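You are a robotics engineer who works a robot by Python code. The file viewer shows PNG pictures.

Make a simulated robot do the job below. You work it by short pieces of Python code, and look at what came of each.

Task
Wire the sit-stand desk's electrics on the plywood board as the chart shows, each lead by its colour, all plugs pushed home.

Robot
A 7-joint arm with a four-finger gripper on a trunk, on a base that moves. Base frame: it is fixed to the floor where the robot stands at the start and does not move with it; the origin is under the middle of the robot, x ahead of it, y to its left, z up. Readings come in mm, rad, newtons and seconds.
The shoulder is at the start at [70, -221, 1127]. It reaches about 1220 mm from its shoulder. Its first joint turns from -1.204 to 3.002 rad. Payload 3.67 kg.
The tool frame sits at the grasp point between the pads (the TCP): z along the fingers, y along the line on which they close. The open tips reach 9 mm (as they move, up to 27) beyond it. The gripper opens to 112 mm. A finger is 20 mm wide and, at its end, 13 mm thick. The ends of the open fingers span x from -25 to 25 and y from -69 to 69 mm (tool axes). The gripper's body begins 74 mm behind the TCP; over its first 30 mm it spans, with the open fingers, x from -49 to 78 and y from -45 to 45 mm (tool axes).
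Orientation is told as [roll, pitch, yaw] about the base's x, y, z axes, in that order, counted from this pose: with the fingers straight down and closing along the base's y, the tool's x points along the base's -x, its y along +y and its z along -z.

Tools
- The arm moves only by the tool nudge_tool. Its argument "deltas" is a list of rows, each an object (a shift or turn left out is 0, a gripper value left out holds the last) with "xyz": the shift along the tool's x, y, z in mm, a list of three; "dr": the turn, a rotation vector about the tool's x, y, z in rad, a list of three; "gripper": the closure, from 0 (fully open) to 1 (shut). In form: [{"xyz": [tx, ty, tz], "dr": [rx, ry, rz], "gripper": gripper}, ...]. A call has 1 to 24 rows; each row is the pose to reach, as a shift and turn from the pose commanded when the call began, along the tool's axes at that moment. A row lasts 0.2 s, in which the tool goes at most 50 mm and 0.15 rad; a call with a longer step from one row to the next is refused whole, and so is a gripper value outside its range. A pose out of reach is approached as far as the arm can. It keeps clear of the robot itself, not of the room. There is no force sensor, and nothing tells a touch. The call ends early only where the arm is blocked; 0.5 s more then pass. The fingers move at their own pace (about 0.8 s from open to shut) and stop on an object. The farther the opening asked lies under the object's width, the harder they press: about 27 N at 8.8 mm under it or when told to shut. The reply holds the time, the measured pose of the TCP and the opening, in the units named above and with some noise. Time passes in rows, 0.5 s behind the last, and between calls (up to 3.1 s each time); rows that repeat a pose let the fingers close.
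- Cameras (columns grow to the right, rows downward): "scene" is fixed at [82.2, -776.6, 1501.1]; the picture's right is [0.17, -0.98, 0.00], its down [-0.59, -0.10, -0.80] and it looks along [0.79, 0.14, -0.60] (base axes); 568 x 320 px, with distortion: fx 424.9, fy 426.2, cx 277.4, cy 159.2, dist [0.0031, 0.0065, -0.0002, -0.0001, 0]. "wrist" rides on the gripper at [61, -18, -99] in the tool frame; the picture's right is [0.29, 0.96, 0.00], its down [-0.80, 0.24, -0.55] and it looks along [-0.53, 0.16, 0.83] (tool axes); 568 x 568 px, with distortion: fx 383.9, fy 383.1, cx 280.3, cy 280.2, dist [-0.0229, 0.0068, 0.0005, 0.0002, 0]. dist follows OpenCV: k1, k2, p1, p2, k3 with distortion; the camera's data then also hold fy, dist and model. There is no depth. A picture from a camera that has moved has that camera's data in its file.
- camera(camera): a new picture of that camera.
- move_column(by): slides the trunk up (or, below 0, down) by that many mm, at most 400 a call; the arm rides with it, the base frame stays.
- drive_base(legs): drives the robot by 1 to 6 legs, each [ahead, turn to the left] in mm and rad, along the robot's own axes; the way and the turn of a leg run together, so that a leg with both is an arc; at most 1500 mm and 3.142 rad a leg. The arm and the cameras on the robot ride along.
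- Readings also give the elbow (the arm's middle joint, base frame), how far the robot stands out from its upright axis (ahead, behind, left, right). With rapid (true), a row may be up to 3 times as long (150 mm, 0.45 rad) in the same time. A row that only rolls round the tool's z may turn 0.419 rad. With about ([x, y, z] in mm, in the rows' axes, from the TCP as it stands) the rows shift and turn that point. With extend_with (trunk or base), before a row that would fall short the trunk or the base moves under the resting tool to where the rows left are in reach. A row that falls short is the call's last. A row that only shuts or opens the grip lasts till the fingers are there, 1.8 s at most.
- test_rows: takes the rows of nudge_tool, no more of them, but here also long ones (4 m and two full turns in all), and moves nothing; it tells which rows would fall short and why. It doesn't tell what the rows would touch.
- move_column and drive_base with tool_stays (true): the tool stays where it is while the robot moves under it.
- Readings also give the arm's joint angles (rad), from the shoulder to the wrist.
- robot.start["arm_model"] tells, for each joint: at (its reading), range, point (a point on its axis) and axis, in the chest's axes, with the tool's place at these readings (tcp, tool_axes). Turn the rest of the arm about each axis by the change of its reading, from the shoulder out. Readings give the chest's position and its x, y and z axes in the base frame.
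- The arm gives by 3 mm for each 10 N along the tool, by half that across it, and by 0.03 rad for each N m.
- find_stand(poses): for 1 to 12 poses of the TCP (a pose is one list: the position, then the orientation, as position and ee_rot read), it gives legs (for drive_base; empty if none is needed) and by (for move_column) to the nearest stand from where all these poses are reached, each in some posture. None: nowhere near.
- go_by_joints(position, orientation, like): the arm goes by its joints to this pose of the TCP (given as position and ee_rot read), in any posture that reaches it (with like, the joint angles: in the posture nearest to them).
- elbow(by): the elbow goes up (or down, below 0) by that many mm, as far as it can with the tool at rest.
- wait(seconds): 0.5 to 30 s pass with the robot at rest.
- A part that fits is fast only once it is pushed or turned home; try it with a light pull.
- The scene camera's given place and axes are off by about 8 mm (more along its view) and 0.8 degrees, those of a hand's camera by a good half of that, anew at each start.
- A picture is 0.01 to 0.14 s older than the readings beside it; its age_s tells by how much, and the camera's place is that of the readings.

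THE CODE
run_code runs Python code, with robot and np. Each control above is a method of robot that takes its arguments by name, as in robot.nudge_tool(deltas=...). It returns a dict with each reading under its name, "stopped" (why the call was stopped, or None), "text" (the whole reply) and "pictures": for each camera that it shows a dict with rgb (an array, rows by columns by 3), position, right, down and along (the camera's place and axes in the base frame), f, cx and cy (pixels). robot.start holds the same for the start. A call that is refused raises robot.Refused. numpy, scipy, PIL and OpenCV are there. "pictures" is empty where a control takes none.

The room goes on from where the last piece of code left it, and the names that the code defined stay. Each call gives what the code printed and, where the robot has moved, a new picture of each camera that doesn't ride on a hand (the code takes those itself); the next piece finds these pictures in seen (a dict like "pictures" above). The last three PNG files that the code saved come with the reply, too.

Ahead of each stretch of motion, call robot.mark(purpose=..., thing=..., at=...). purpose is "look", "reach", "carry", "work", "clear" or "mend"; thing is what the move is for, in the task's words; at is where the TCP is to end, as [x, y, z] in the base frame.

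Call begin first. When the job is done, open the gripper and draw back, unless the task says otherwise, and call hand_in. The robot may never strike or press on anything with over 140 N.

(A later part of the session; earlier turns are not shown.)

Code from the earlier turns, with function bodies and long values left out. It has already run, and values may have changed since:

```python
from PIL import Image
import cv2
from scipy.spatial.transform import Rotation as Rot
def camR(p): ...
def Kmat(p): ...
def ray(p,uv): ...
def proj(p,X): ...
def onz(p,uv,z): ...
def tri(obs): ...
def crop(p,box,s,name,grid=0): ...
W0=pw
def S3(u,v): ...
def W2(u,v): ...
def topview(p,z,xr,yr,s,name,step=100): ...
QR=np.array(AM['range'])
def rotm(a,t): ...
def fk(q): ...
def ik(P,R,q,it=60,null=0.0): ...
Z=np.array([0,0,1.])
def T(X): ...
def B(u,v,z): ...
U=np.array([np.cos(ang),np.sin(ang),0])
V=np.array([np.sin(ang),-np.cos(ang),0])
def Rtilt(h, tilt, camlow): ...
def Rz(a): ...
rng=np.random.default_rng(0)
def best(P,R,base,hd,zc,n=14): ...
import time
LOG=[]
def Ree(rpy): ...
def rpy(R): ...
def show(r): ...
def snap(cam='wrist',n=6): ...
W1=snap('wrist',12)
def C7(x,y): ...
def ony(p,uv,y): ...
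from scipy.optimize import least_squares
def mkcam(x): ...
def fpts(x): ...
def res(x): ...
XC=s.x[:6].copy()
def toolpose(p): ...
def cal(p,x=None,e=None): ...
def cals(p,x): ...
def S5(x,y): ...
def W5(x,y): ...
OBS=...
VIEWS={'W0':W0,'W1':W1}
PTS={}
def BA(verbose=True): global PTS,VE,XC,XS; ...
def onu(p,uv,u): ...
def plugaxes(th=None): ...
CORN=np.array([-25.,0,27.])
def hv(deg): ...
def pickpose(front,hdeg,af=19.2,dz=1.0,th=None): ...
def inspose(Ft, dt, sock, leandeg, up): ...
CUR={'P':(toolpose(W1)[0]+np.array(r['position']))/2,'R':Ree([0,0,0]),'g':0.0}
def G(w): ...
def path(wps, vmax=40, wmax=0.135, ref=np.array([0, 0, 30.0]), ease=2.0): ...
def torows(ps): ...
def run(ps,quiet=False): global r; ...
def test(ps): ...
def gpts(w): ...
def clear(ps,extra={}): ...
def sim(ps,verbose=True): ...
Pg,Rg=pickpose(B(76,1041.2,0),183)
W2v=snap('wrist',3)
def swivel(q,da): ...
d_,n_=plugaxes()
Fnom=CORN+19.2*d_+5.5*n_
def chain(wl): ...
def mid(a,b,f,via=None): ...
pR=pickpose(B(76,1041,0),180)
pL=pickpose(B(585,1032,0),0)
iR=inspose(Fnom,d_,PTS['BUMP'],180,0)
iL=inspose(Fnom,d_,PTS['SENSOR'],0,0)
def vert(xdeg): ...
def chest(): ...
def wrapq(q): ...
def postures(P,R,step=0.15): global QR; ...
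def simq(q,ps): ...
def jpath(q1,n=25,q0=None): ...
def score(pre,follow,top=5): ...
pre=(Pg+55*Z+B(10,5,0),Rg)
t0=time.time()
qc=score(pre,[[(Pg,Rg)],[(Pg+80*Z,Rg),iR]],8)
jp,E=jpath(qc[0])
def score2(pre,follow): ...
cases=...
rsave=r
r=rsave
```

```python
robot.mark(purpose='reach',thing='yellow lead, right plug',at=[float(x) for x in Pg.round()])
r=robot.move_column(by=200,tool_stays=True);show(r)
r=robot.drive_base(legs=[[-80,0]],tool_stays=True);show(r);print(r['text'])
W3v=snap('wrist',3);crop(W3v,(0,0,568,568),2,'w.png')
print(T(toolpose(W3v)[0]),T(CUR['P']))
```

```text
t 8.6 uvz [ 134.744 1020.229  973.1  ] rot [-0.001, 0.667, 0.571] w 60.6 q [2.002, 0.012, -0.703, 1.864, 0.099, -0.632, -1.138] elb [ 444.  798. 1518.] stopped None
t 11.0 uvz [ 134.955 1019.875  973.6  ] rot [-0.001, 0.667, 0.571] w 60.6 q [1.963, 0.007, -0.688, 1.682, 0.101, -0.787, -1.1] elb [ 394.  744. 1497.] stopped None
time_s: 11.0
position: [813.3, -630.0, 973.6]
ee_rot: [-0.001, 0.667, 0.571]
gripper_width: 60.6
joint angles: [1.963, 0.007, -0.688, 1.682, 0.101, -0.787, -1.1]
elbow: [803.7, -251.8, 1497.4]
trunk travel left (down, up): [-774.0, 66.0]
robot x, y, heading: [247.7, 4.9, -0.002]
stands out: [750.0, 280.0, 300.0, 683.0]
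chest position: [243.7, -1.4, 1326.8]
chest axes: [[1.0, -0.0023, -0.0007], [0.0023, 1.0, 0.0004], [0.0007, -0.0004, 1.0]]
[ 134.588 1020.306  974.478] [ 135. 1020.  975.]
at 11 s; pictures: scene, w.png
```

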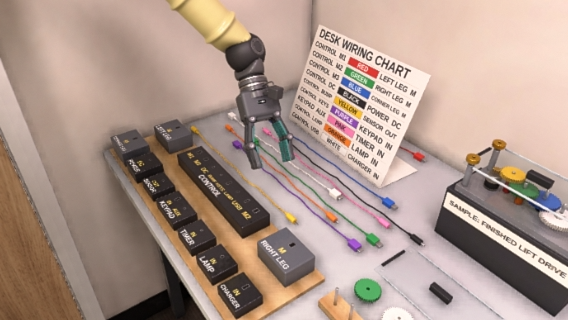

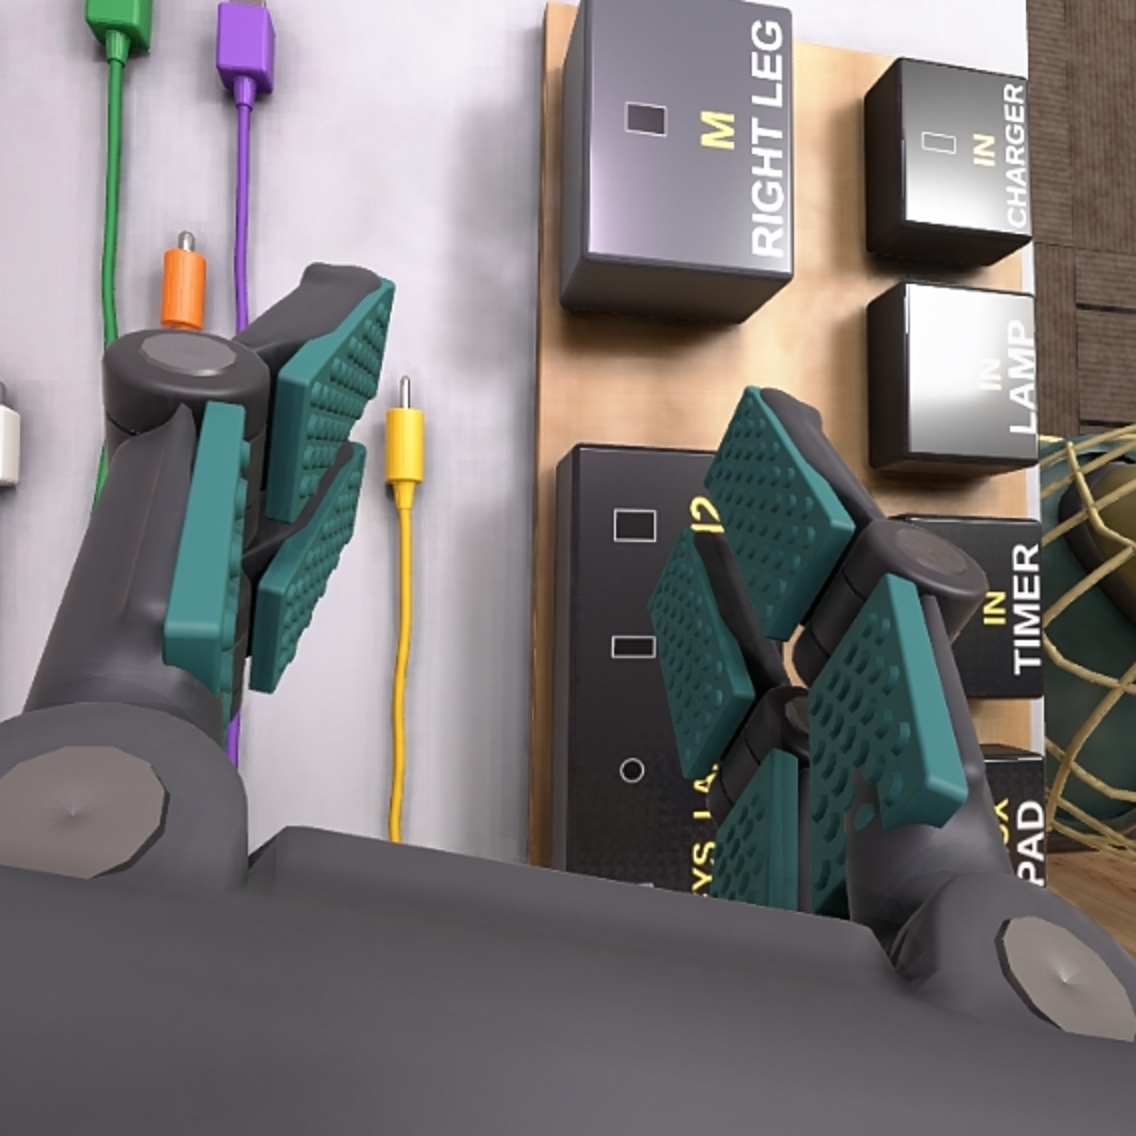

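```python
def fproj(p,P):
    Xc=(P-p['position'])@camR(p).T
    x=Xc[...,0]/Xc[...,2];y=Xc[...,1]/Xc[...,2];r2=x*x+y*y;k=p['dist'];f=1+k[0]*r2+k[1]*r2*r2
    return np.stack([p['f']*(x*f+2*k[2]*x*y+k[3]*(r2+2*x*x))+p['cx'],p['fy']*(y*f+k[2]*(r2+2*y*y)+2*k[3]*x*y)+p['cy']],-1)
def rect(p,C,hu,hv_,s,e1=None,e2=None):
    # top view around C: columns run along -u (right), rows along -v (towards the robot)
    e1=-U if e1 is None else e1;e2=-V if e2 is None else e2
    a=(np.arange(int(2*hu*s)+1)/s-hu);b=(np.arange(int(2*hv_*s)+1)/s-hv_)
    P=C+a[None,:,None]*e1+b[:,None,None]*e2;uv=fproj(p,P).astype('f')
    return cv2.remap(p['rgb'],uv[...,0],uv[...,1],cv2.INTER_CUBIC)
SH={'M1':'M','M2':'M','M3':'M','LLEG':'M','RLEG':'M','CORNER':'M','USB':'U','CHARGER':'U','KEYS':'K','KIN':'K','BUMP':'j','SENSOR':'j','AUX':'j','TIMER':'j','DC':'b','POWER':'b','CLAMP':'b','LAMP':'b'}
SZ={'M':(4.9,7.0),'U':(3.2,7.3),'K':(3.2,7.3),'j':(2.9,),'b':(3.7,)}
def templ(sz,s,sig):
    h=max(sz)+2.5;a=np.arange(-int(h*s),int(h*s)+1)/s;X,Y=np.meshgrid(a,a)
    d=np.hypot(X,Y)-sz[0] if len(sz)==1 else np.maximum(np.abs(X)-sz[0],np.abs(Y)-sz[1])
    t=(1-(d/sig)**2)*np.exp(-d*d/2/sig**2);return t.astype('f')
def findsock(p,n,win=3.0,sz=None,C=None):
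    s=8;C=PTS[n] if C is None else C;sz=SZ[SH[n]] if sz is None else sz
    uv=fproj(p,C)
    if not(6<uv[0]<561 and 6<uv[1]<561) or (C-p['position'])@p['along']<0:return None
    dist=np.linalg.norm(C-p['position']);t=templ(sz,s,max(0.45,dist/384*0.9));h=(t.shape[0]-1)/2/s+win
    g=np.sqrt(cv2.cvtColor(rect(p,C,h,h,s),cv2.COLOR_RGB2GRAY).astype('f')+10)
    m=cv2.matchTemplate(g,t,cv2.TM_CCOEFF_NORMED);i,j=np.unravel_index(m.argmax(),m.shape)
    if i in(0,m.shape[0]-1) or j in(0,m.shape[1]-1):return None
    di=.5*(m[i-1,j]-m[i+1,j])/(m[i-1,j]-2*m[i,j]+m[i+1,j]);dj=.5*(m[i,j-1]-m[i,j+1])/(m[i,j-1]-2*m[i,j]+m[i,j+1])
    X=C-U*((j+dj)/s-win)-V*((i+di)/s-win);return fproj(p,X),float(m[i,j]),T(X-C)[:2]
c3=cal(W3v)
for n in ['RLEG','M2','USB','CLAMP','CHARGER']:
    sz=SZ[SH[n]];bb=[]
    for a in np.arange(-.6,.61,.1):
        for b in (np.arange(-.6,.61,.1) if len(sz)==2 else [0]):
            z=(sz[0]+a,sz[1]+b) if len(sz)==2 else (sz[0]+a,)
            f=findsock(c3,n,4,z)
            if f:bb.append((f[1],np.round(z,2),f[2]))
    print(n,max(bb,key=lambda x:x[0]))
for v,p in (('W0',W0),('W1',W1)):
    for n in SH:
        if n in OBS[v] and n in PTS:
            f=findsock(cal(p,e=VE[v]),n,2.5)
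            if f:print(v,n,round(f[1],2),f[0]-OBS[v][n])
Image.fromarray(np.hstack([rect(c3,PTS[n],12,12,12) for n in ['RLEG','M2','USB','CLAMP','CHARGER']])).save('k.png')
```

```text
RLEG (0.19615758955478668, array([4.3, 7.1]), array([-3.378,  1.231]))
M2 (0.8511614203453064, array([5., 7.]), array([-3.166,  1.378]))
USB (0.8444926142692566, array([3.3, 7.1]), array([-3.027,  1.312]))
CLAMP (0.8794548511505127, array([3.6]), array([-2.206,  1.902]))
CHARGER (0.23477309942245483, array([2.6, 6.7]), array([ 0.729, -0.861]))
W0 M2 0.84 [-0.164 -0.356]
W0 RLEG 0.39 [ 0.115 -0.423]
W0 USB 0.84 [ 0.201 -0.79 ]
W0 CHARGER 0.87 [-0.465 -0.212]
W0 KEYS 0.84 [-0.166 -0.202]
W0 KIN 0.82 [-0.493 -0.702]
W0 BUMP 0.84 [ 0.035 -0.213]
W0 SENSOR 0.85 [ 0.042 -0.183]
W0 AUX 0.8 [-0.025 -0.723]
W0 TIMER 0.89 [-0.19  -0.076]
W0 DC 0.86 [-0.291 -0.175]
W0 POWER 0.84 [-0.277  0.145]
W0 CLAMP 0.89 [-0.045  0.131]
W0 LAMP 0.91 [-0.174 -0.075]
W1 M1 0.86 [-0.225 -0.036]
W1 M2 0.89 [-0.144 -0.005]
W1 M3 0.87 [-0.158 -0.158]
W1 LLEG 0.26 [-0.148 -0.061]
W1 USB 0.89 [-0.315 -0.272]
W1 KEYS 0.87 [-0.18  -0.342]
W1 KIN 0.89 [-0.253 -0.292]
W1 BUMP 0.87 [-0.128  0.162]
W1 SENSOR 0.91 [-0.26  -0.222]
W1 AUX 0.85 [0.128 0.135]
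W1 TIMER 0.88 [ 0.108 -0.179]
W1 DC 0.9 [-0.189 -0.389]
W1 CLAMP 0.89 [-0.181  0.098]
at 11 s; pictures: k.png
```

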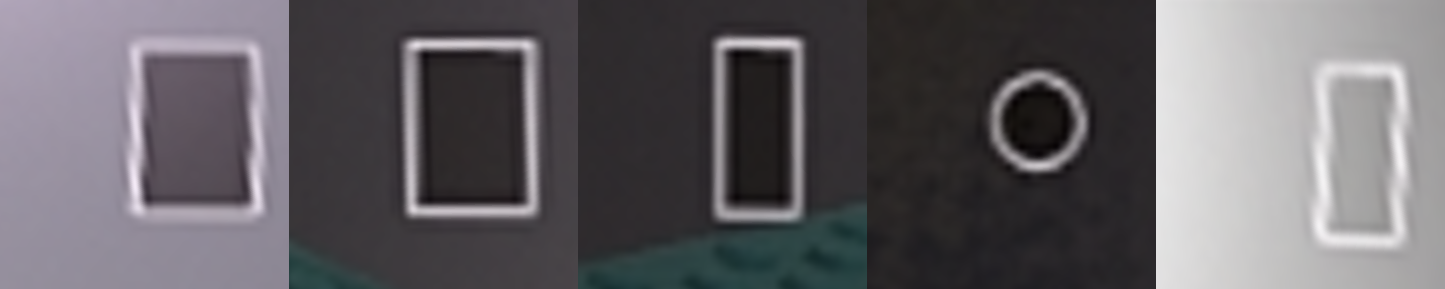

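```python
SZ.update(M=(5.0,7.05),U=(3.25,7.15),K=(3.25,7.15),b=(3.6,))
PTS['CORNER']=B(551.6,846.7,854.2)
def addview(name,p,socks,win=6,thr=0.6):
    VIEWS[name]=p;o=OBS.setdefault(name,{});c=cal(p,e=VE.get(name))
    for n in socks:
        f=findsock(c,n,win)
        if f and f[1]>thr:o[n]=f[0];print(name,n,round(f[1],2),f[2].round(2))
        else:print(name,n,'--',f and round(f[1],2))
for v in('W0','W1'):
    for n in list(OBS[v]):
        if n in SH:
            f=findsock(cal(VIEWS[v],e=VE[v]),n,2.5)
            if f and f[1]>.75:OBS[v][n]=f[0]
addview('W3',W3v,['M2','USB','CLAMP','RLEG','CHARGER'],8,.5)
addview('W2',W2v,['M2','USB','CLAMP','RLEG','CHARGER'],8,.5)
OBS['W3'].update(yR=W2(404.5,446),oR=W2(184,287));
BA()
qc=score(pre,[[(Pg,Rg)],[(Pg+80*Z,Rg),iR]],6)
```

```text
W3 M2 0.84 [-3.17  1.37]
W3 USB 0.85 [-3.03  1.3 ]
W3 CLAMP 0.88 [-2.21  1.9 ]
W3 RLEG 0.51 [-4.32  1.21]
W3 CHARGER 0.65 [-5.04 -0.88]
W2 M2 0.81 [-3.2   1.19]
W2 USB 0.81 [-3.01  1.21]
W2 CLAMP 0.89 [-2.19  1.78]
W2 RLEG 0.54 [-4.45  1.18]
W2 CHARGER 0.64 [-5.18 -1.1 ]
XC [ 0.454  3.674 -1.778 -0.005 -0.002  0.008] XS [-1.037  4.889 -1.816  0.007 -0.007 -0.012] fing [ 24.673   5.27    8.751 -35.9    56.181] rms 0.42593418027016455
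W0 [0.143 0.093 0.237] [ 0.018 -0.234 -0.282]
W1 [-0.225 -1.13   0.306] [-0.59   0.157  0.473]
W3 [ 0.027  0.396 -0.202] [ 0.211 -0.018  0.023]
W2 [ 0.066  0.354 -0.317] [ 0.087 -0.168 -0.112]
AUX [229.  845.8 837.1]
BUMP [278.3 969.4 847.1]
CHARGER [-36.2 845.  837.1]
CLAMP [198.4 969.1 847.1]
DC [318.2 969.6 847.1]
KEYS [238.3 969.2 847.1]
KIN [268.9 846.1 837.1]
LAMP [ 54.3 845.5 837. ]
LLEG [532.3 970.3 856.7]
M1 [398.  970.1 847.1]
M2 [118.4 968.8 847.2]
M3 [358.4 969.7 847.2]
POWER [439.5 848.4 848.4]
RLEG [-16.4 968.6 856.7]
SENSOR [353.8 846.4 837.1]
TIMER [144.1 845.6 837.1]
USB [158.4 969.  847.1]
bL [ 475.4 1263.7  806.8]
gL [ 410.  1148.6  809.8]
kL [ 357.6 1230.5  805.3]
oL [ 521.8 1129.1  803.5]
oR [  34.  1123.5  807. ]
piL [ 432.8 1210.6  807.8]
puL [ 425.3 1100.7  806.2]
wL [ 576.4 1172.4  806.9]
yL [ 569.1 1035.8  807.8]
yR [  87.3 1045.   806.7]
1.47 [ 1.8   0.5   0.02  1.4  -1.17 -1.47 -0.31] mg 0.54 j6 0.46 dq 0.10 elbow u -151..216 zmin 1348 end [ 2.25  1.2   0.19  1.9  -1.36 -0.46 -0.43]
1.42 [ 1.79  0.6   0.15  1.4  -1.28 -1.56 -0.28] mg 0.44 j6 0.55 dq 0.11 elbow u -179..177 zmin 1341 end [ 2.18  1.29  0.32  1.9  -1.45 -0.55 -0.39]
1.32 [ 1.8   0.41 -0.09  1.4  -1.05 -1.38 -0.35] mg 0.62 j6 0.35 dq 0.09 elbow u -116..254 zmin 1349 end [ 2.28  1.1   0.08  1.9  -1.22 -0.35 -0.5 ]
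1.32 [ 1.77  0.69  0.28  1.4  -1.39 -1.66 -0.25] mg 0.34 j6 0.62 dq 0.13 elbow u -197..139 zmin 1329 end [ 2.08  1.35  0.47  1.9  -1.5  -0.62 -0.38]
1.21 [ 1.78  0.32 -0.21  1.4  -0.93 -1.29 -0.41] mg 0.62 j6 0.27 dq 0.09 elbow u -85..292 zmin 1346 end [ 2.29  1.02  0.01  1.9  -1.05 -0.27 -0.62]
1.16 [ 1.68  0.06 -0.54  1.4  -0.5  -1.1  -0.65] mg 0.46 j6 0.17 dq 0.10 elbow u -28..399 zmin 1305 end [ 2.28  0.89 -0.09  1.9  -0.49 -0.17 -1.1 ]
at 11 s; pictures: none, as the robot has not moved
```

```python
ZT=800.0
BOX={'table':(-900,630,765,1525,ZT),'board':(-92,612,782,1000,812),'ctl':(92,425,914,988,847.1),'lleg':(482,582,914,988,857),'rleg':(-66,33,910,988,857),'corner':(498,600,795,870,857),'front':(-72,390,800,862,837.1),'power':(400,480,795,868,848.4),
     'wallL':(622,900,-500,2000,3000),'wallB':(-900,900,1518,2000,3000),'sample':(-500,-125,1280,1440,1010)}
def goj(P,R,q):
    global r
    r=robot.go_by_joints(position=[float(x) for x in P],orientation=[float(x) for x in rpy(R)],like=[float(x) for x in q])
    CUR['P'],CUR['R']=np.array(P),np.array(R)
    ep=np.array(r['position'])-CUR['P'];er=Rot.from_matrix(Ree(r['ee_rot'])@CUR['R'].T).as_rotvec()
    LOG.append((CUR['P'].copy(),CUR['R'].copy(),CUR['g'],{k:v for k,v in r.items() if k!='pictures'}))
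    print('t',r['time_s'],'uvz',T(r['position']).round(1),'err',T(ep).round(1),(T(er)*1000).round(0),'w',r['gripper_width'],'q',np.round(r['joint angles'],2),'elb',T(r['elbow']).round(),r['stopped'] or '')
Pg,Rg=pickpose(B(74.3,1045,0),181)
pre=(Pg+60*Z+B(0,8,0),Rg)
jp,E=jpath(qc[0]);clear(jp)
print(np.abs(Ree(rpy(Rg))-Rg).max(),np.abs(Ree(r['ee_rot'])-CUR['R']).max())
goj(pre[0],pre[1],qc[0])
W4v=snap('wrist',3);crop(W4v,(0,0,568,568),2,'w.png')
```

```text
rows 25 clear {'ctl': (7.7, 21)}
2.220446049250313e-16 0.0029702558056087236
t 14.2 uvz [ 108.8 1054.   893.8] err [-1.   0.4 -0.2] [ 1.  4. -1.] w 60.6 q [ 1.83  0.5  -0.01  1.43 -1.19 -1.43 -0.32] elb [ 209.  872. 1405.]
at 14 s; pictures: scene, w.png
```

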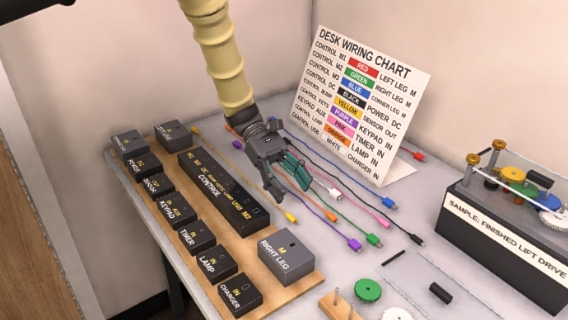

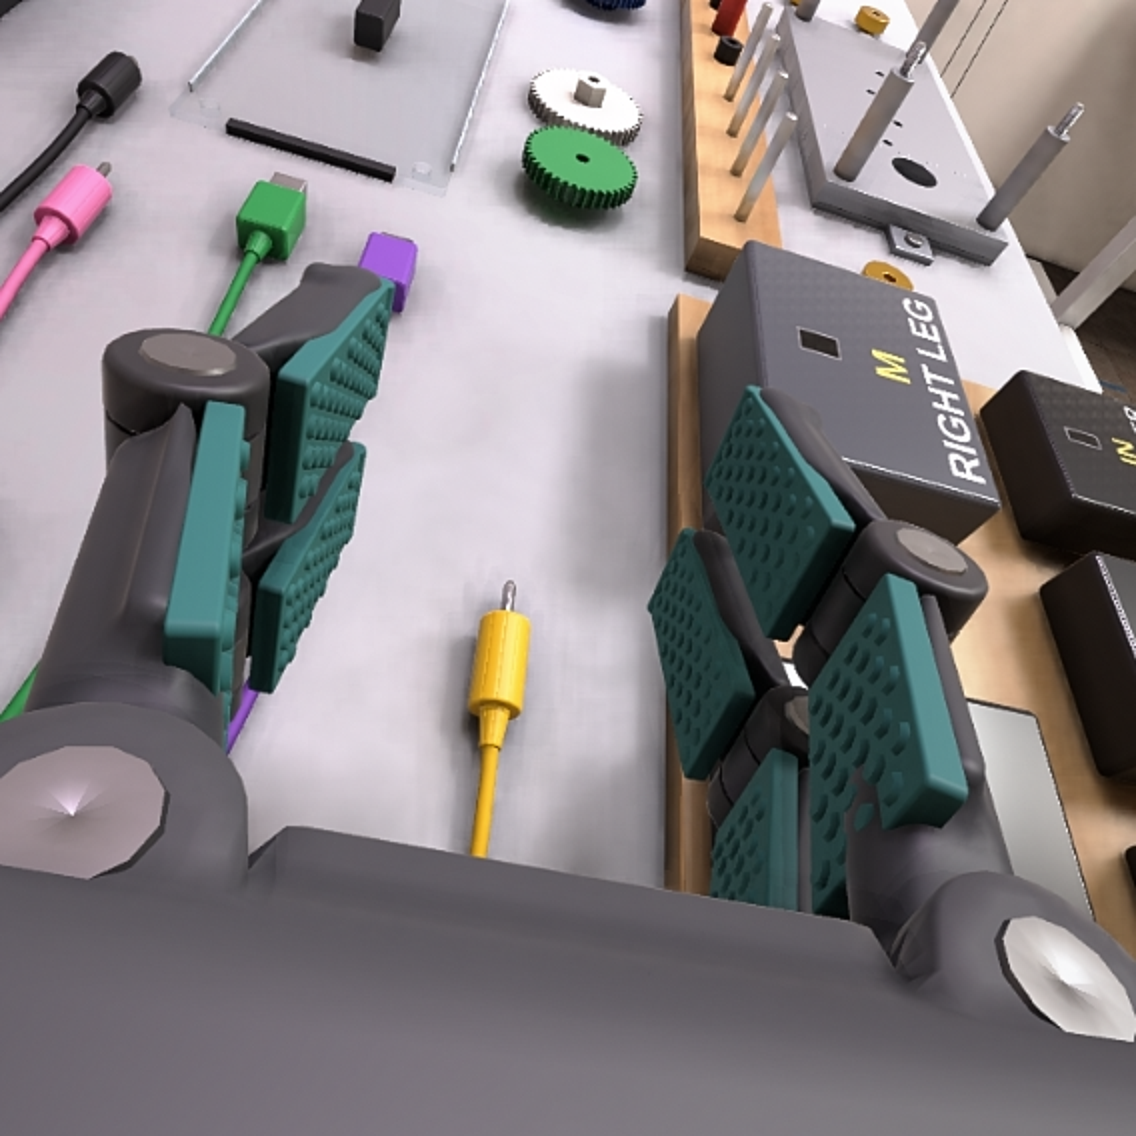

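```python
from scipy.ndimage import map_coordinates
from scipy.spatial import ConvexHull
def bodypts(kind,dims,bev=0.6):
    # plug frame: x along the axis (front face at 0, nose positive), y across, z up
    if kind=='r':
        L,rr=dims[:2];a=np.linspace(0,2*np.pi,48,endpoint=False)
        return np.vstack([np.c_[np.full(48,x),q*np.cos(a),q*np.sin(a)] for x,q in((0,rr-bev),(-bev,rr),(-L+bev,rr),(-L,rr-bev))])
    L,w,h=dims[:3];b=1.0;o=[]
    for x,sx in((0,-1),(-L,1)):
        for sy in(-1,1):
            for sz in(-1,1):
                o+=[(x,sy*(w-b),sz*(h-b)),(x+sx*b,sy*w,sz*(h-b)),(x+sx*b,sy*(w-b),sz*h)]
    return np.array(o,float)
def colmap(rgb,col):
    a=rgb.astype('f')+1;s=a.sum(2,keepdims=True)
    if col=='white':return a.mean(2)/255*2
    if col=='black':return -a.mean(2)/255*2
    c={'yellow':(.75,.4,-1),'orange':(1,0,-.8),'purple':(.3,-1,.8),'pink':(1,-1,.1),'green':(-.7,1,-.5),'blue':(-.8,-.1,1),'red':(1,-.5,-.5)}[col];c=np.array(c,float);c-=c.mean();c/=np.linalg.norm(c)
    return (a@c)/(s[...,0]/3+60)
def sil(uv,step=1.5):
    h=uv[ConvexHull(uv).vertices];e=np.roll(h,-1,0)-h;l=np.linalg.norm(e,axis=1);c=np.r_[0,np.cumsum(l)];t=np.arange(0,c[-1],step);i=np.searchsorted(c,t,side='right')-1
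    p=h[i]+e[i]*((t-c[i])/l[i])[:,None];n=np.c_[e[i,1],-e[i,0]]/l[i][:,None];return p,n
def hdist(uv,q):
    H=ConvexHull(uv).equations;return (q@H[:,:2].T+H[:,2]).max(1)
def fingerboxes(w):
    out=[];zt=27-(62.8-np.sqrt(62.8**2-min(44,abs(w/2-12))**2))
    for sy in(-1,1):
        for x0,x1 in((5,25),(-25,-5)):
            out.append(np.array([(x,sy*y,z) for x in(x0,x1) for y,z in((w/2,zt),(w/2+10,zt),(w/2,zt-46),(w/2+20,zt-50))]))
            out.append(np.array([(x,sy*y,z) for x in(x0,x1) for y,z in((w/2,zt-48),(w/2+20,zt-50),(12,-66),(34,-74))]))
    return out
def occluded(c,X,w,mg=0.5):
    # is the line of sight to X cut by a finger?
    o=c['Rt'].T@(c['position']-c['Pt']);Xt=(X-c['Pt'])@c['Rt'];occ=np.zeros(len(X),bool);t=np.linspace(.2,.985,80)
    S=o+(Xt-o)[:,None,:]*t[None,:,None]
    for b in fingerboxes(w):
        H=ConvexHull(b).equations;occ|=((S@H[:,:3].T+H[:,3]).max(2)<mg).any(1)
    return occ
def edges(c,m,X,F,Rp,L,rng_,w=None,thr=0.04):
    uv=fproj(c,X);p,n=sil(uv)
    rel=fproj(c,F+np.array([[x,q*np.cos(a),q*np.sin(a)] for x,q in((-L,4.2),(-L-10,3)) for a in np.linspace(0,6.28,12)])@Rp.T)
    ok=hdist(rel,p)>1.0
    if w is not None:
        h=ConvexHull(uv).vertices;A=uv[h];Bq=np.roll(A,-1,0);XA=X[h];XB=np.roll(XA,-1,0);e=Bq-A
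        tt=np.clip(((p[:,None]-A)*e).sum(2)/(e*e).sum(1),0,1);dd=np.linalg.norm(A+tt[...,None]*e-p[:,None],axis=2);i=dd.argmin(1);ti=tt[np.arange(len(p)),i][:,None]
        ok&=~occluded(c,XA[i]*(1-ti)+XB[i]*ti,w)
    t=np.arange(-rng_,rng_+.01,.25);q=p[:,None]+t[None,:,None]*n[:,None]
    pr=map_coordinates(m,[q[...,1],q[...,0]],order=3,mode='nearest');g=-(pr[:,4:]-pr[:,:-4]);tg=t[2:-2]
    i=(g*np.exp(-.5*(tg/rng_)**2)).argmax(1);gi=g[np.arange(len(p)),i];ok&=(gi>thr)&(i>0)&(i<len(tg)-1)&(p.min(1)>2)&(p.max(1)<565)
    wgt=np.clip(g-0.6*gi[:,None],0,None)*(np.abs(tg[None]-tg[i][:,None])<1.6)+1e-12;te=(wgt*tg).sum(1)/wgt.sum(1)
    return (p+te[:,None]*n)[ok]
def fitmodel(views,col,model,x0,sig,rngs=(6,4,2.5,2),name='f.png',zoom=8,thr=0.04):
    # model(x,c)->(F,Rp,kind,dims); views: (calibrated picture, opening or None)
    x=np.array(x0,float);x0=x.copy();ms=[colmap(c['rgb'],col) for c,w in views]
    def pts(x,c):
        F,Rp,k,dm=model(x,c);return F+bodypts(k,dm)@Rp.T,F,Rp,dm[0]
    for rg in rngs:
        Es=[edges(c,m,*pts(x,c),rg,w,thr) for (c,w),m in zip(views,ms)]
        f=lambda x:np.concatenate([hdist(fproj(c,pts(x,c)[0]),E)/0.5 for (c,w),E in zip(views,Es)]+[(x-x0)/sig])
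        s=least_squares(f,x,loss='cauchy',f_scale=1.5,x_scale=np.array(sig),diff_step=None);x=s.x
    ims=[]
    for (c,w),E in zip(views,Es):
        uv=fproj(c,pts(x,c)[0]);ce=uv.mean(0).round().astype(int);hw=int(np.ptp(uv,axis=0).max()/2+22);b=(ce[0]-hw,ce[1]-hw,ce[0]+hw,ce[1]+hw);zz=640/(2*hw)
        a=np.array(Image.fromarray(c['rgb']).crop(b).resize((640,640),Image.BICUBIC));to=lambda q:((q-np.array(b[:2])+.5)*zz-.5)
        cv2.polylines(a,[to(uv[ConvexHull(uv).vertices]).round().astype(np.int32)],True,(0,255,255),1)
        for q in to(E):cv2.circle(a,tuple(int(v) for v in q.round()),1,(255,0,0) if col not in('red','orange','pink') else (0,0,255),-1)
        ims.append(a)
    Image.fromarray(np.hstack(ims)).save(name)
    print('fit',x.round(2),'n',[len(E) for E in Es],'rms px',round(float(np.sqrt(np.mean((s.fun[:-len(x)]*.5)**2))),2))
    return x
def Rflat(deg): h=hv(deg);return np.array([h,np.cross(Z,h),Z]).T
addview('W4',W4v,['RLEG','CHARGER'],5,.4)
BA(False);print(XC,VE['W4'])
c3=cal(W3v,e=VE['W3']);c4=cal(W4v,e=VE['W4'])
x=fitmodel([(c3,None),(c4,None)],'yellow',lambda x,c:(B(*x[:3]),Rflat(x[3]),'r',x[4:6]),[74,1045,806.5,180,26,6.5],[5,5,3,5,2,1])
```

```text
W4 RLEG -- 0.37
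W4 CHARGER 0.77 [-0.81 -1.33]
[ 0.422  3.692 -1.735 -0.005 -0.002  0.008] [ 0.132 -0.192 -0.288 -0.    -0.     0.   ]
fit [  74.18 1045.23  805.55  179.13   26.08    6.77] n [63, 85] rms px 0.23
at 14 s; pictures: f.png
```

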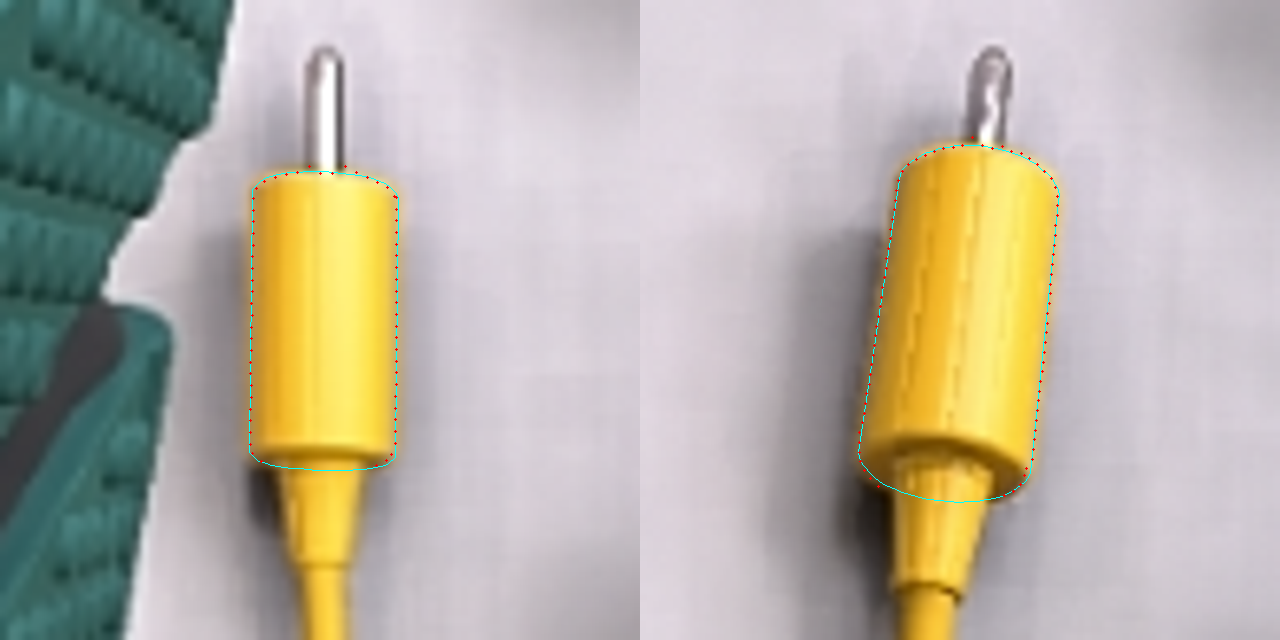

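```python
Pg,Rg=pickpose(B(74.2,1045.2,0),180)
ps=path([(Pg+25*Z+2*V,Rg,G(34)),(Pg+3*Z,Rg,G(30))],vmax=22);clear(ps)
run(ps)
W5v=snap('wrist',3);crop(W5v,(0,0,568,568),2,'w.png')
c5=cal(W5v)
x=fitmodel([(c4,None),(c5,30)],'yellow',lambda x,c:(B(*x[:3]),Rflat(x[3]),'r',x[4:6]),[74,1045,806.5,180,26,6.7],[5,5,3,5,.5,.3])
print(T(c5['Pt']),T(CUR['P']))
def overlay(c,pts,box,s,name,lines=[]):
    a=np.array(Image.fromarray(c['rgb']).crop(box).resize(((box[2]-box[0])*s,(box[3]-box[1])*s),Image.BICUBIC));to=lambda q:((q-np.array(box[:2])+.5)*s-.5).round().astype(np.int32)
    if len(pts):
        for q in to(fproj(c,np.array(pts))):cv2.drawMarker(a,tuple(int(v) for v in q),(255,0,0),cv2.MARKER_CROSS,9,1)
    for l in lines:cv2.polylines(a,[to(fproj(c,np.array(l)))],False,(0,255,255),1)
    Image.fromarray(a).save(name)
w_=r['gripper_width']
overlay(c5,[c5['Pt']+c5['Rt']@np.array([x_,sy*w_/2,z_]) for x_ in(-25,-5,5,25) for sy in(-1,1) for z_ in(27,-18)],(170,130,410,370),5,'o.png')
```

```text
rows 5 clear {'table': (4.0, 4), 'board': (6.9, 4), 'ctl': (14.2, 4)}
t 15.6 n 5 uvz [ 109.7 1045.3  836.6] err [ 0.1  0.1 -0.4] [ 1.  1. -2.] w 30.4 q [ 1.71  0.48  0.02  1.37 -1.19 -1.4  -0.3 ] elb [ 225.  875. 1357.] 
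fit [  72.02 1043.92  802.35  179.22   26.81    6.99] n [81, 109] rms px 0.69
[ 110.85  1044.212  836.654] [ 109.647 1045.2    837.015]
at 16 s; pictures: scene, w.png, f.png, o.png
```

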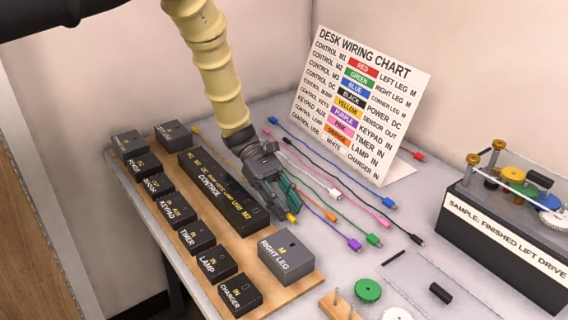

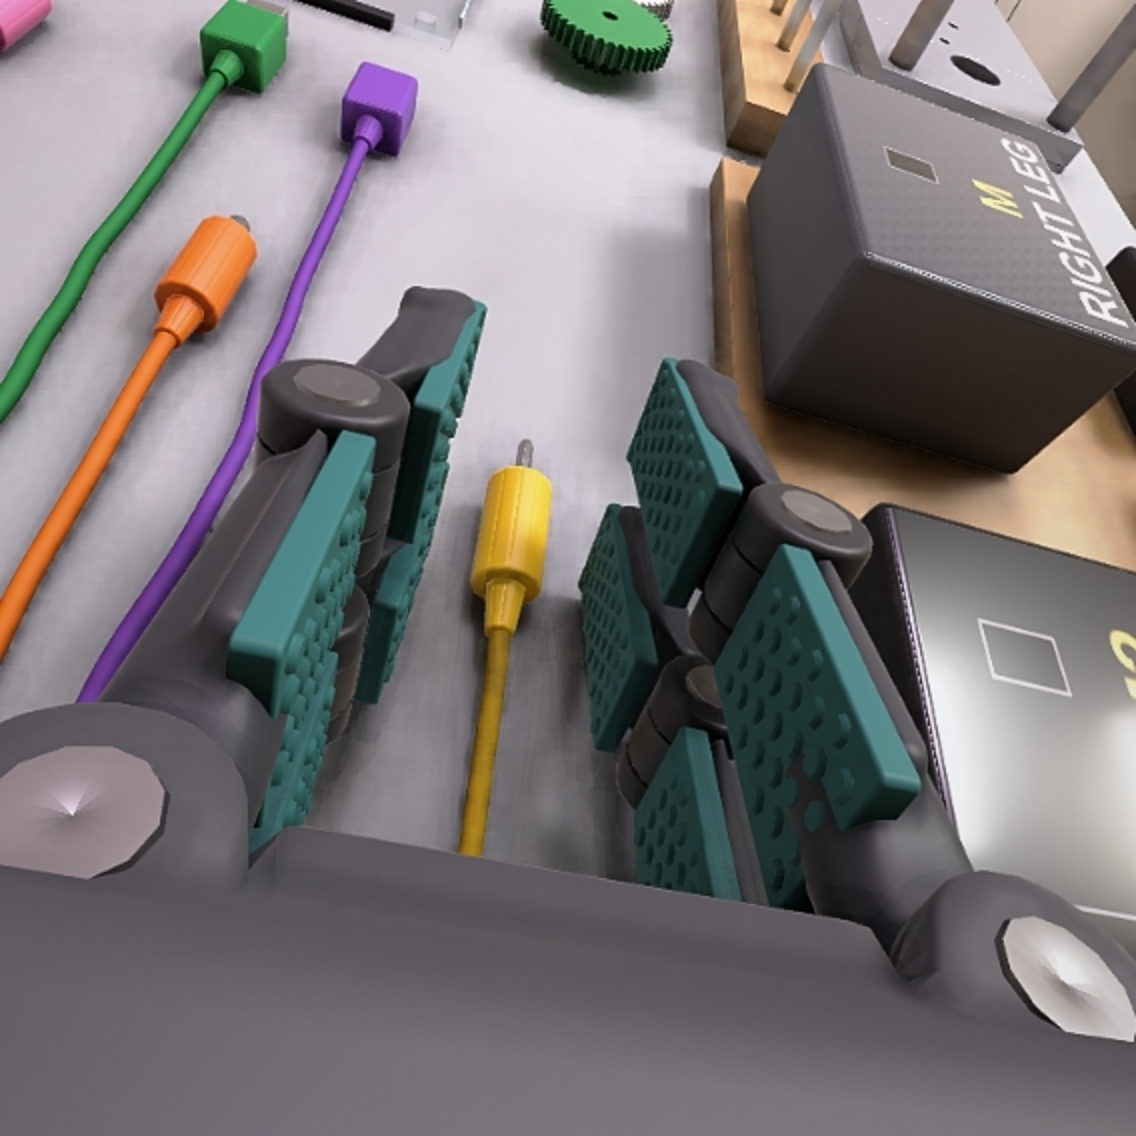

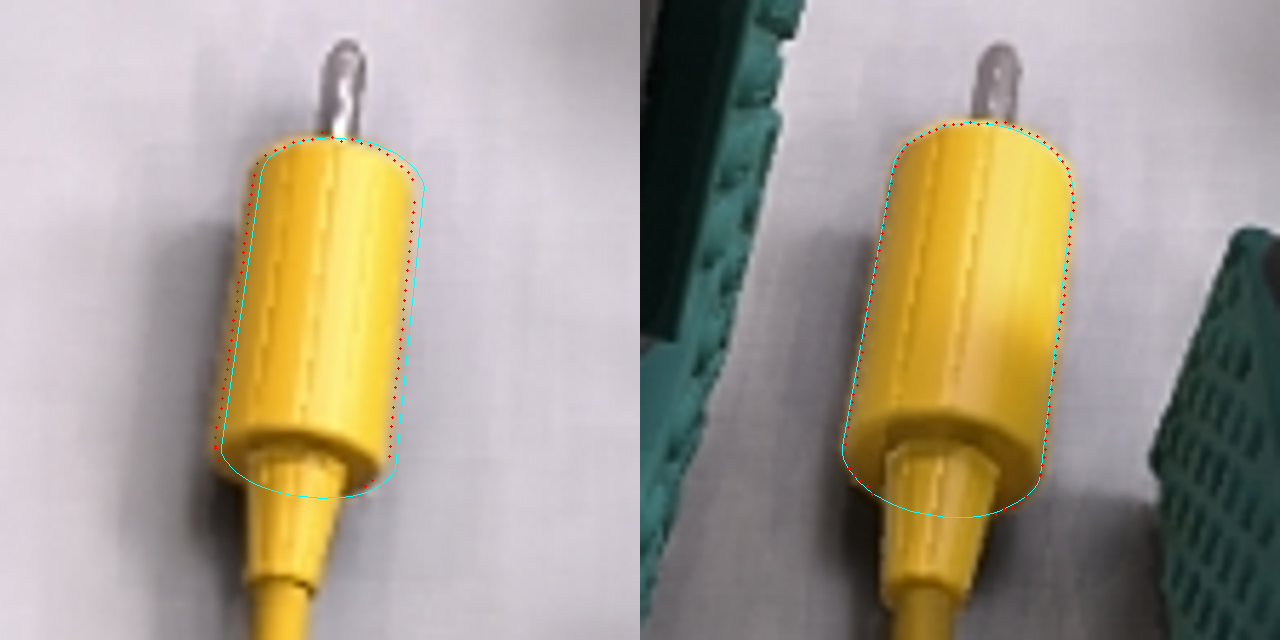

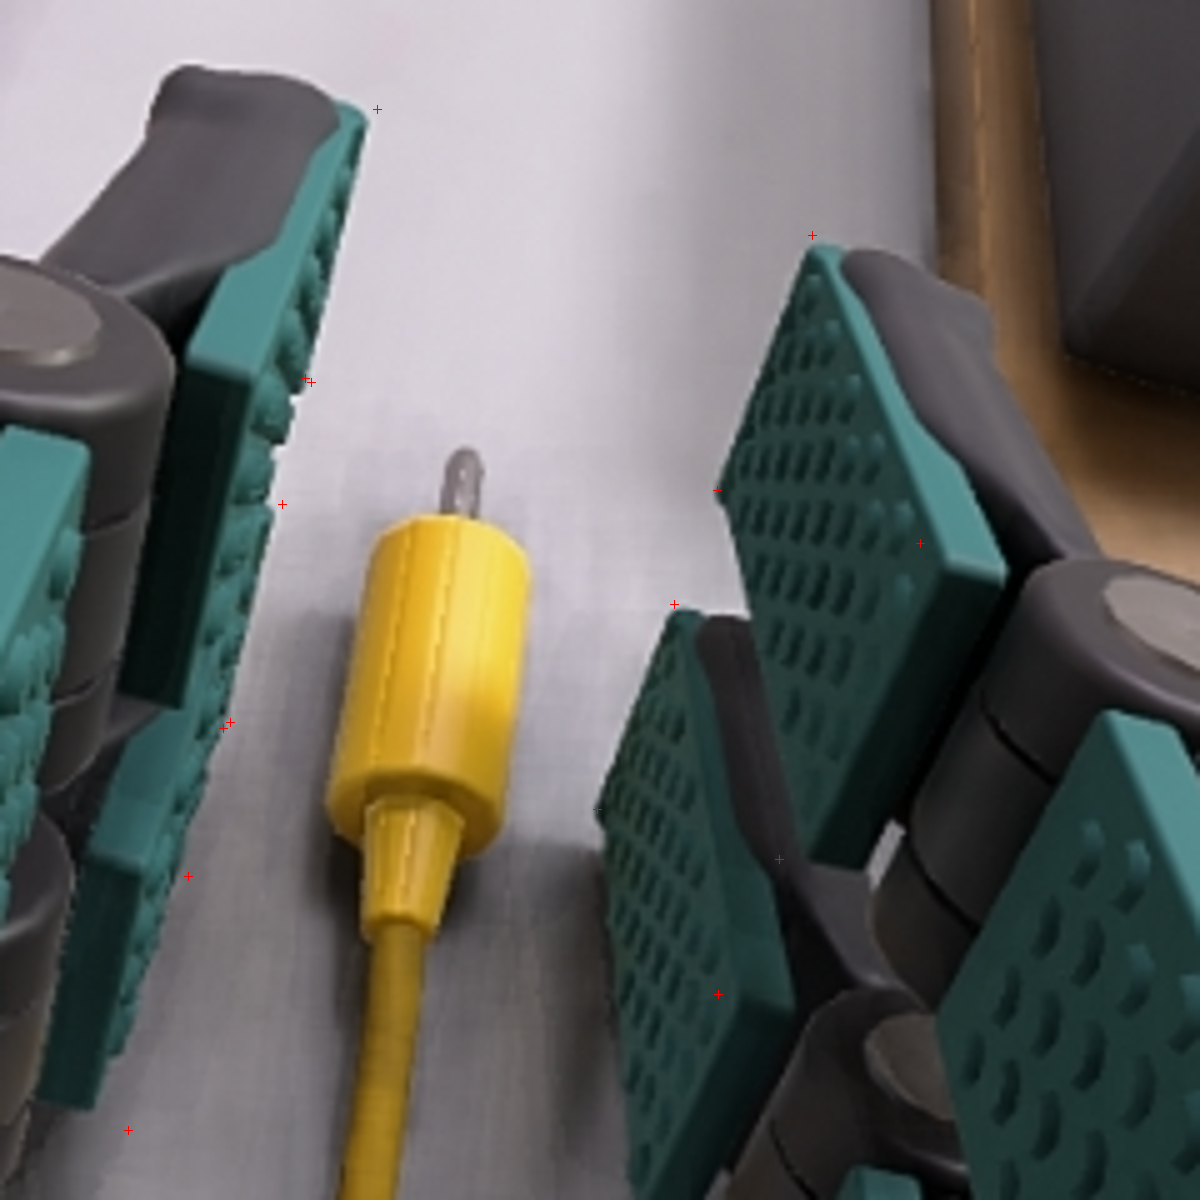

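```python
def fuse(p,wc=1.0):
    Pt,Rt=toolpose(p);Pr=np.array(r['position']);Rr=Ree(r['ee_rot'])
    P=(Pt+Pr+wc*(CUR['P']-0.4*Z))/(2+wc);dr=Rot.from_matrix(Rr@Rt.T).as_rotvec()/2
    return np.r_[P-Pt,dr]
def look(name='w.png',n=3,wc=1.0):
    p=snap('wrist',n);c=cal(p,e=fuse(p,wc));c['raw']=p;c['w']=r['gripper_width'];c['cmd']=(CUR['P'].copy(),CUR['R'].copy())
    if name:crop(p,(0,0,568,568),2,name)
    return c
c5=cal(W5v,e=fuse(W5v))
x=fitmodel([(c3,None),(c4,None),(c5,30)],'yellow',lambda x,c:(B(*x[:3]),Rflat(x[3]),'r',x[4:6]),[74,1045,806.5,180,26,6.7],[5,5,3,5,.5,.3])
for n in('M2','RLEG'):print(n,findsock(c5,n,4))
print('plug front in tool frame',c5['Rt'].T@(B(*x[:3])-c5['Pt']),'wanted',Fnom)
x=fitmodel([(c5,30)],'yellow',lambda x,c:(B(*x[:3]),Rflat(x[3]),'r',x[4:6]),[74,1045,806.5,180,26,6.7],[5,5,.01,5,2,1])
```

```text
fit [  74.46 1045.1   806.17  179.13   26.13    6.75] n [63, 85, 108] rms px 0.34
M2 (array([511.522, 328.033]), 0.5073928833007812, array([ 0.186, -0.073]))
RLEG (array([454.952,  81.944]), 0.3627645671367645, array([1.447, 0.429]))
plug front in tool frame [-15.623  -0.358  44.168] wanted [-12.985   0.     42.954]
fit [  74.73 1045.01  806.5   179.12   26.09    6.73] n [108] rms px 0.19
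at 16 s; pictures: f.png
```

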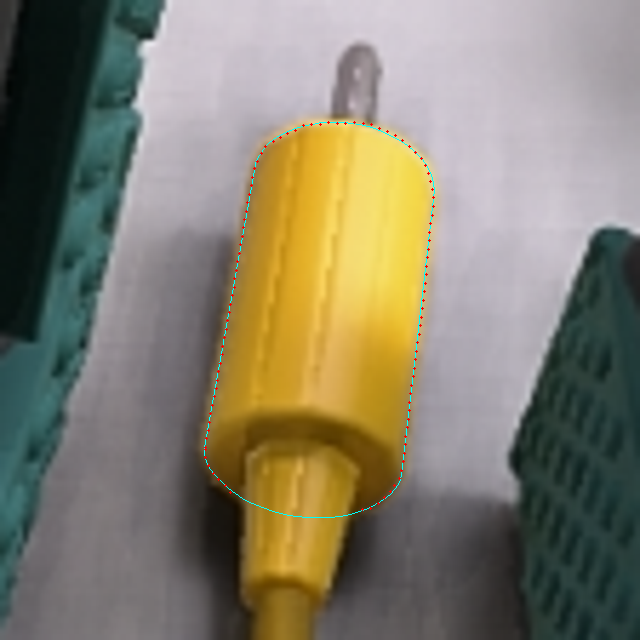

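```python
Pg,Rg=pickpose(B(74.5,1045.1,0),179.5,af=19.0)
run([(Pg,Rg,G(26)),(Pg,Rg,1.0),(Pg,Rg,1.0)])
c6=look()
def Rhand(a,b=0,rl=0):
    # plug axes in the tool frame: a = angle from tool z towards +x, b = swing towards +y, rl = roll
    d,n=plugaxes(np.radians(a));R=np.array([d,np.cross(n,d),n]).T
    return R@Rot.from_euler('zx',[-b,rl],degrees=True).as_matrix()
def handmodel(kind,dims):
    def m(x,c):
        d,n=plugaxes();F=CORN+x[0]*d+x[1]*n+np.array([0,x[2],0])
        return c['Pt']+c['Rt']@F,c['Rt']@Rhand(x[3],x[4],x[5]),kind,dims
    return m
def inhand(x):
    d,n=plugaxes();return CORN+x[0]*d+x[1]*n+np.array([0,x[2],0]),Rhand(x[3],x[4],x[5])
DR=(26.1,6.73)
xh=fitmodel([(c6,13)],'yellow',handmodel('r',DR),[19,5.5,0,21,0,0],[3,.5,.7,1,2,.01],rngs=(4,3,2))
```

```text
t 16.5 n 3 uvz [ 109.3 1044.3  834.2] err [-0.5 -0.5  0.2] [ 3.  2. -4.] w 13.9 q [ 1.71  0.48  0.02  1.37 -1.2  -1.39 -0.3 ] elb [ 227.  874. 1356.] 
fit [19.29  5.81 -0.43 21.35  0.25 -0.  ] n [35] rms px 0.23
at 17 s; pictures: scene, w.png, f.png
```

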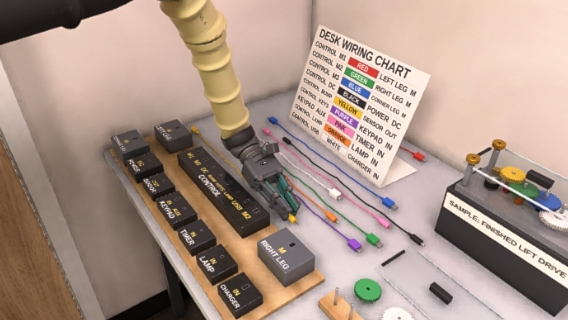

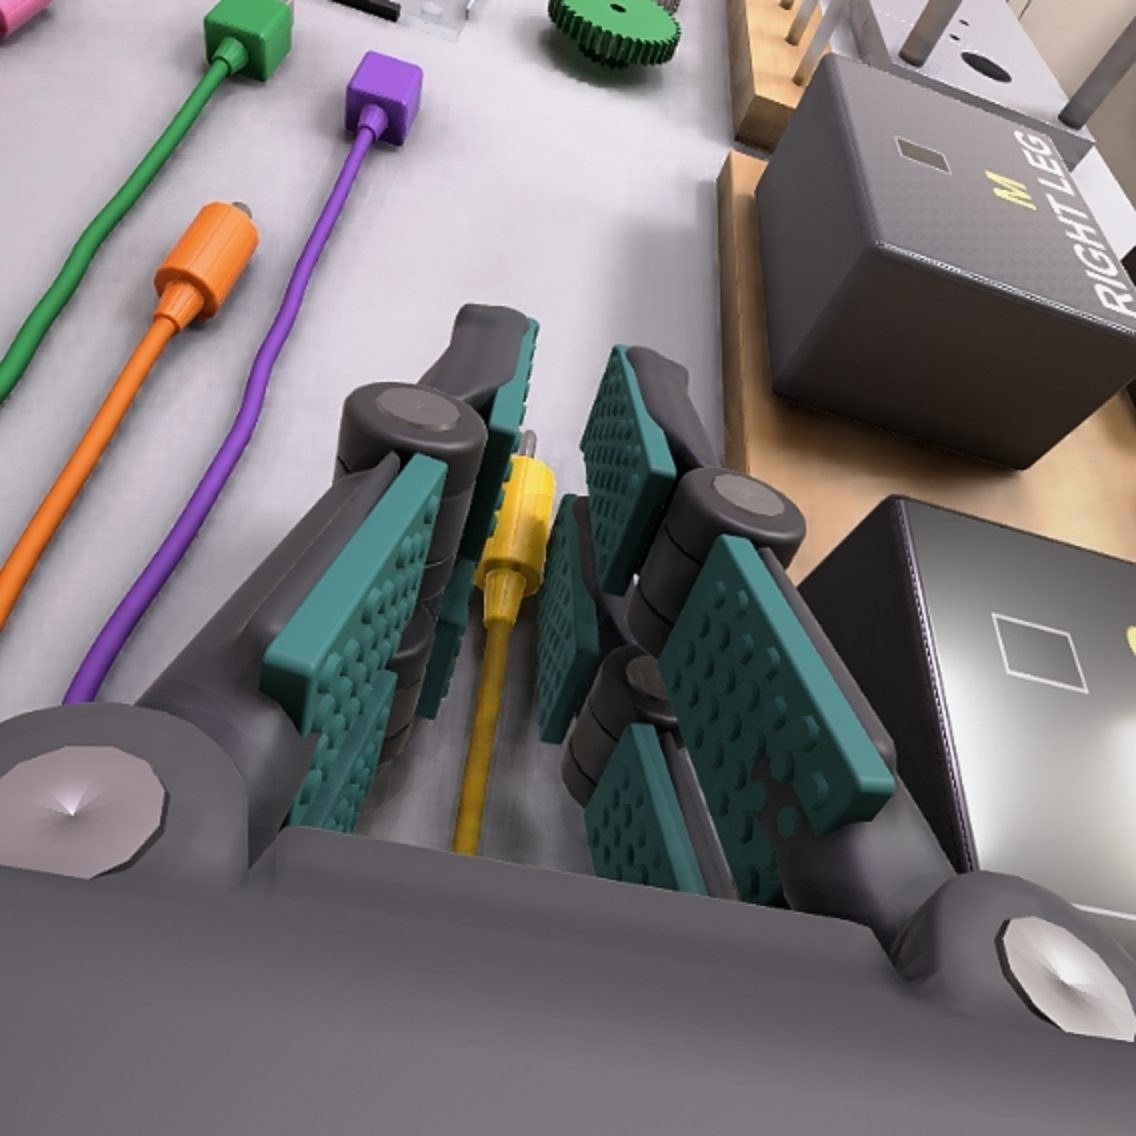

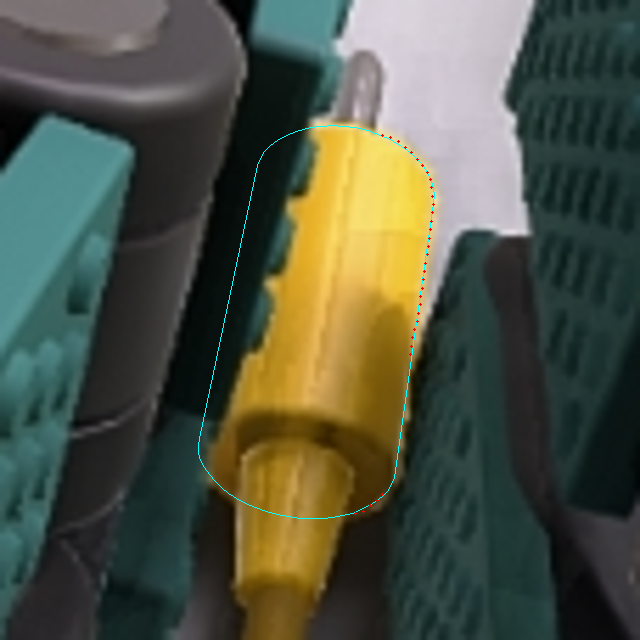

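```python
Ft,Rp=inhand(xh)
Pi,Ri=inspose(Ft,Rp[:,0],PTS['BUMP'],180,24)
def at(F,R,Ft=None):
    Ft=Fnom if Ft is None else Ft
    return F-R@Ft,R
wl=[at(B(80,1047,845),Rtilt(hv(180),60,False)),at(B(190,1010,905),Rtilt(hv(180),15,False)),(Pi+15*Z-8*U,Ri),(Pi,Ri)]
ps=path(wl,vmax=30,wmax=0.12);clear(ps[1:]);sim(ps)
robot.mark(purpose='carry',thing='yellow lead, plug for CONTROL BUMP',at=[float(x) for x in inspose(Ft,Rp[:,0],PTS['BUMP'],180,0)[0].round()])
run(ps)
c7=look()
xh2=fitmodel([(c7,13)],'yellow',handmodel('r',DR),xh,[2,1,.7,2,2,.01],rngs=(4,3,2))
```

```text
rows 15 clear {'table': (29.4, 0), 'board': (32.7, 0), 'ctl': (16.7, 0)}
sim q end [ 2.35  1.21  0.13  1.92 -1.34 -0.49 -0.44] min [ 1.73  0.49  0.01  1.39 -1.35 -1.37 -0.45] max [ 2.45  1.22  0.13  1.94 -1.2  -0.49 -0.29] e 0.0 elbow [-163.  835. 1434.]
t 20.3 n 16 uvz [249.6 967.9 907.6] err [-1.2 -0.9  0.9] [-1. -5.  1.] w 13.9 q [ 2.37  1.22  0.12  1.92 -1.34 -0.5  -0.45] elb [-165.  828. 1432.] 
fit [19.77  6.41 -0.71 26.53 -0.88  0.  ] n [50] rms px 0.3
at 21 s; pictures: scene, w.png, f.png
```

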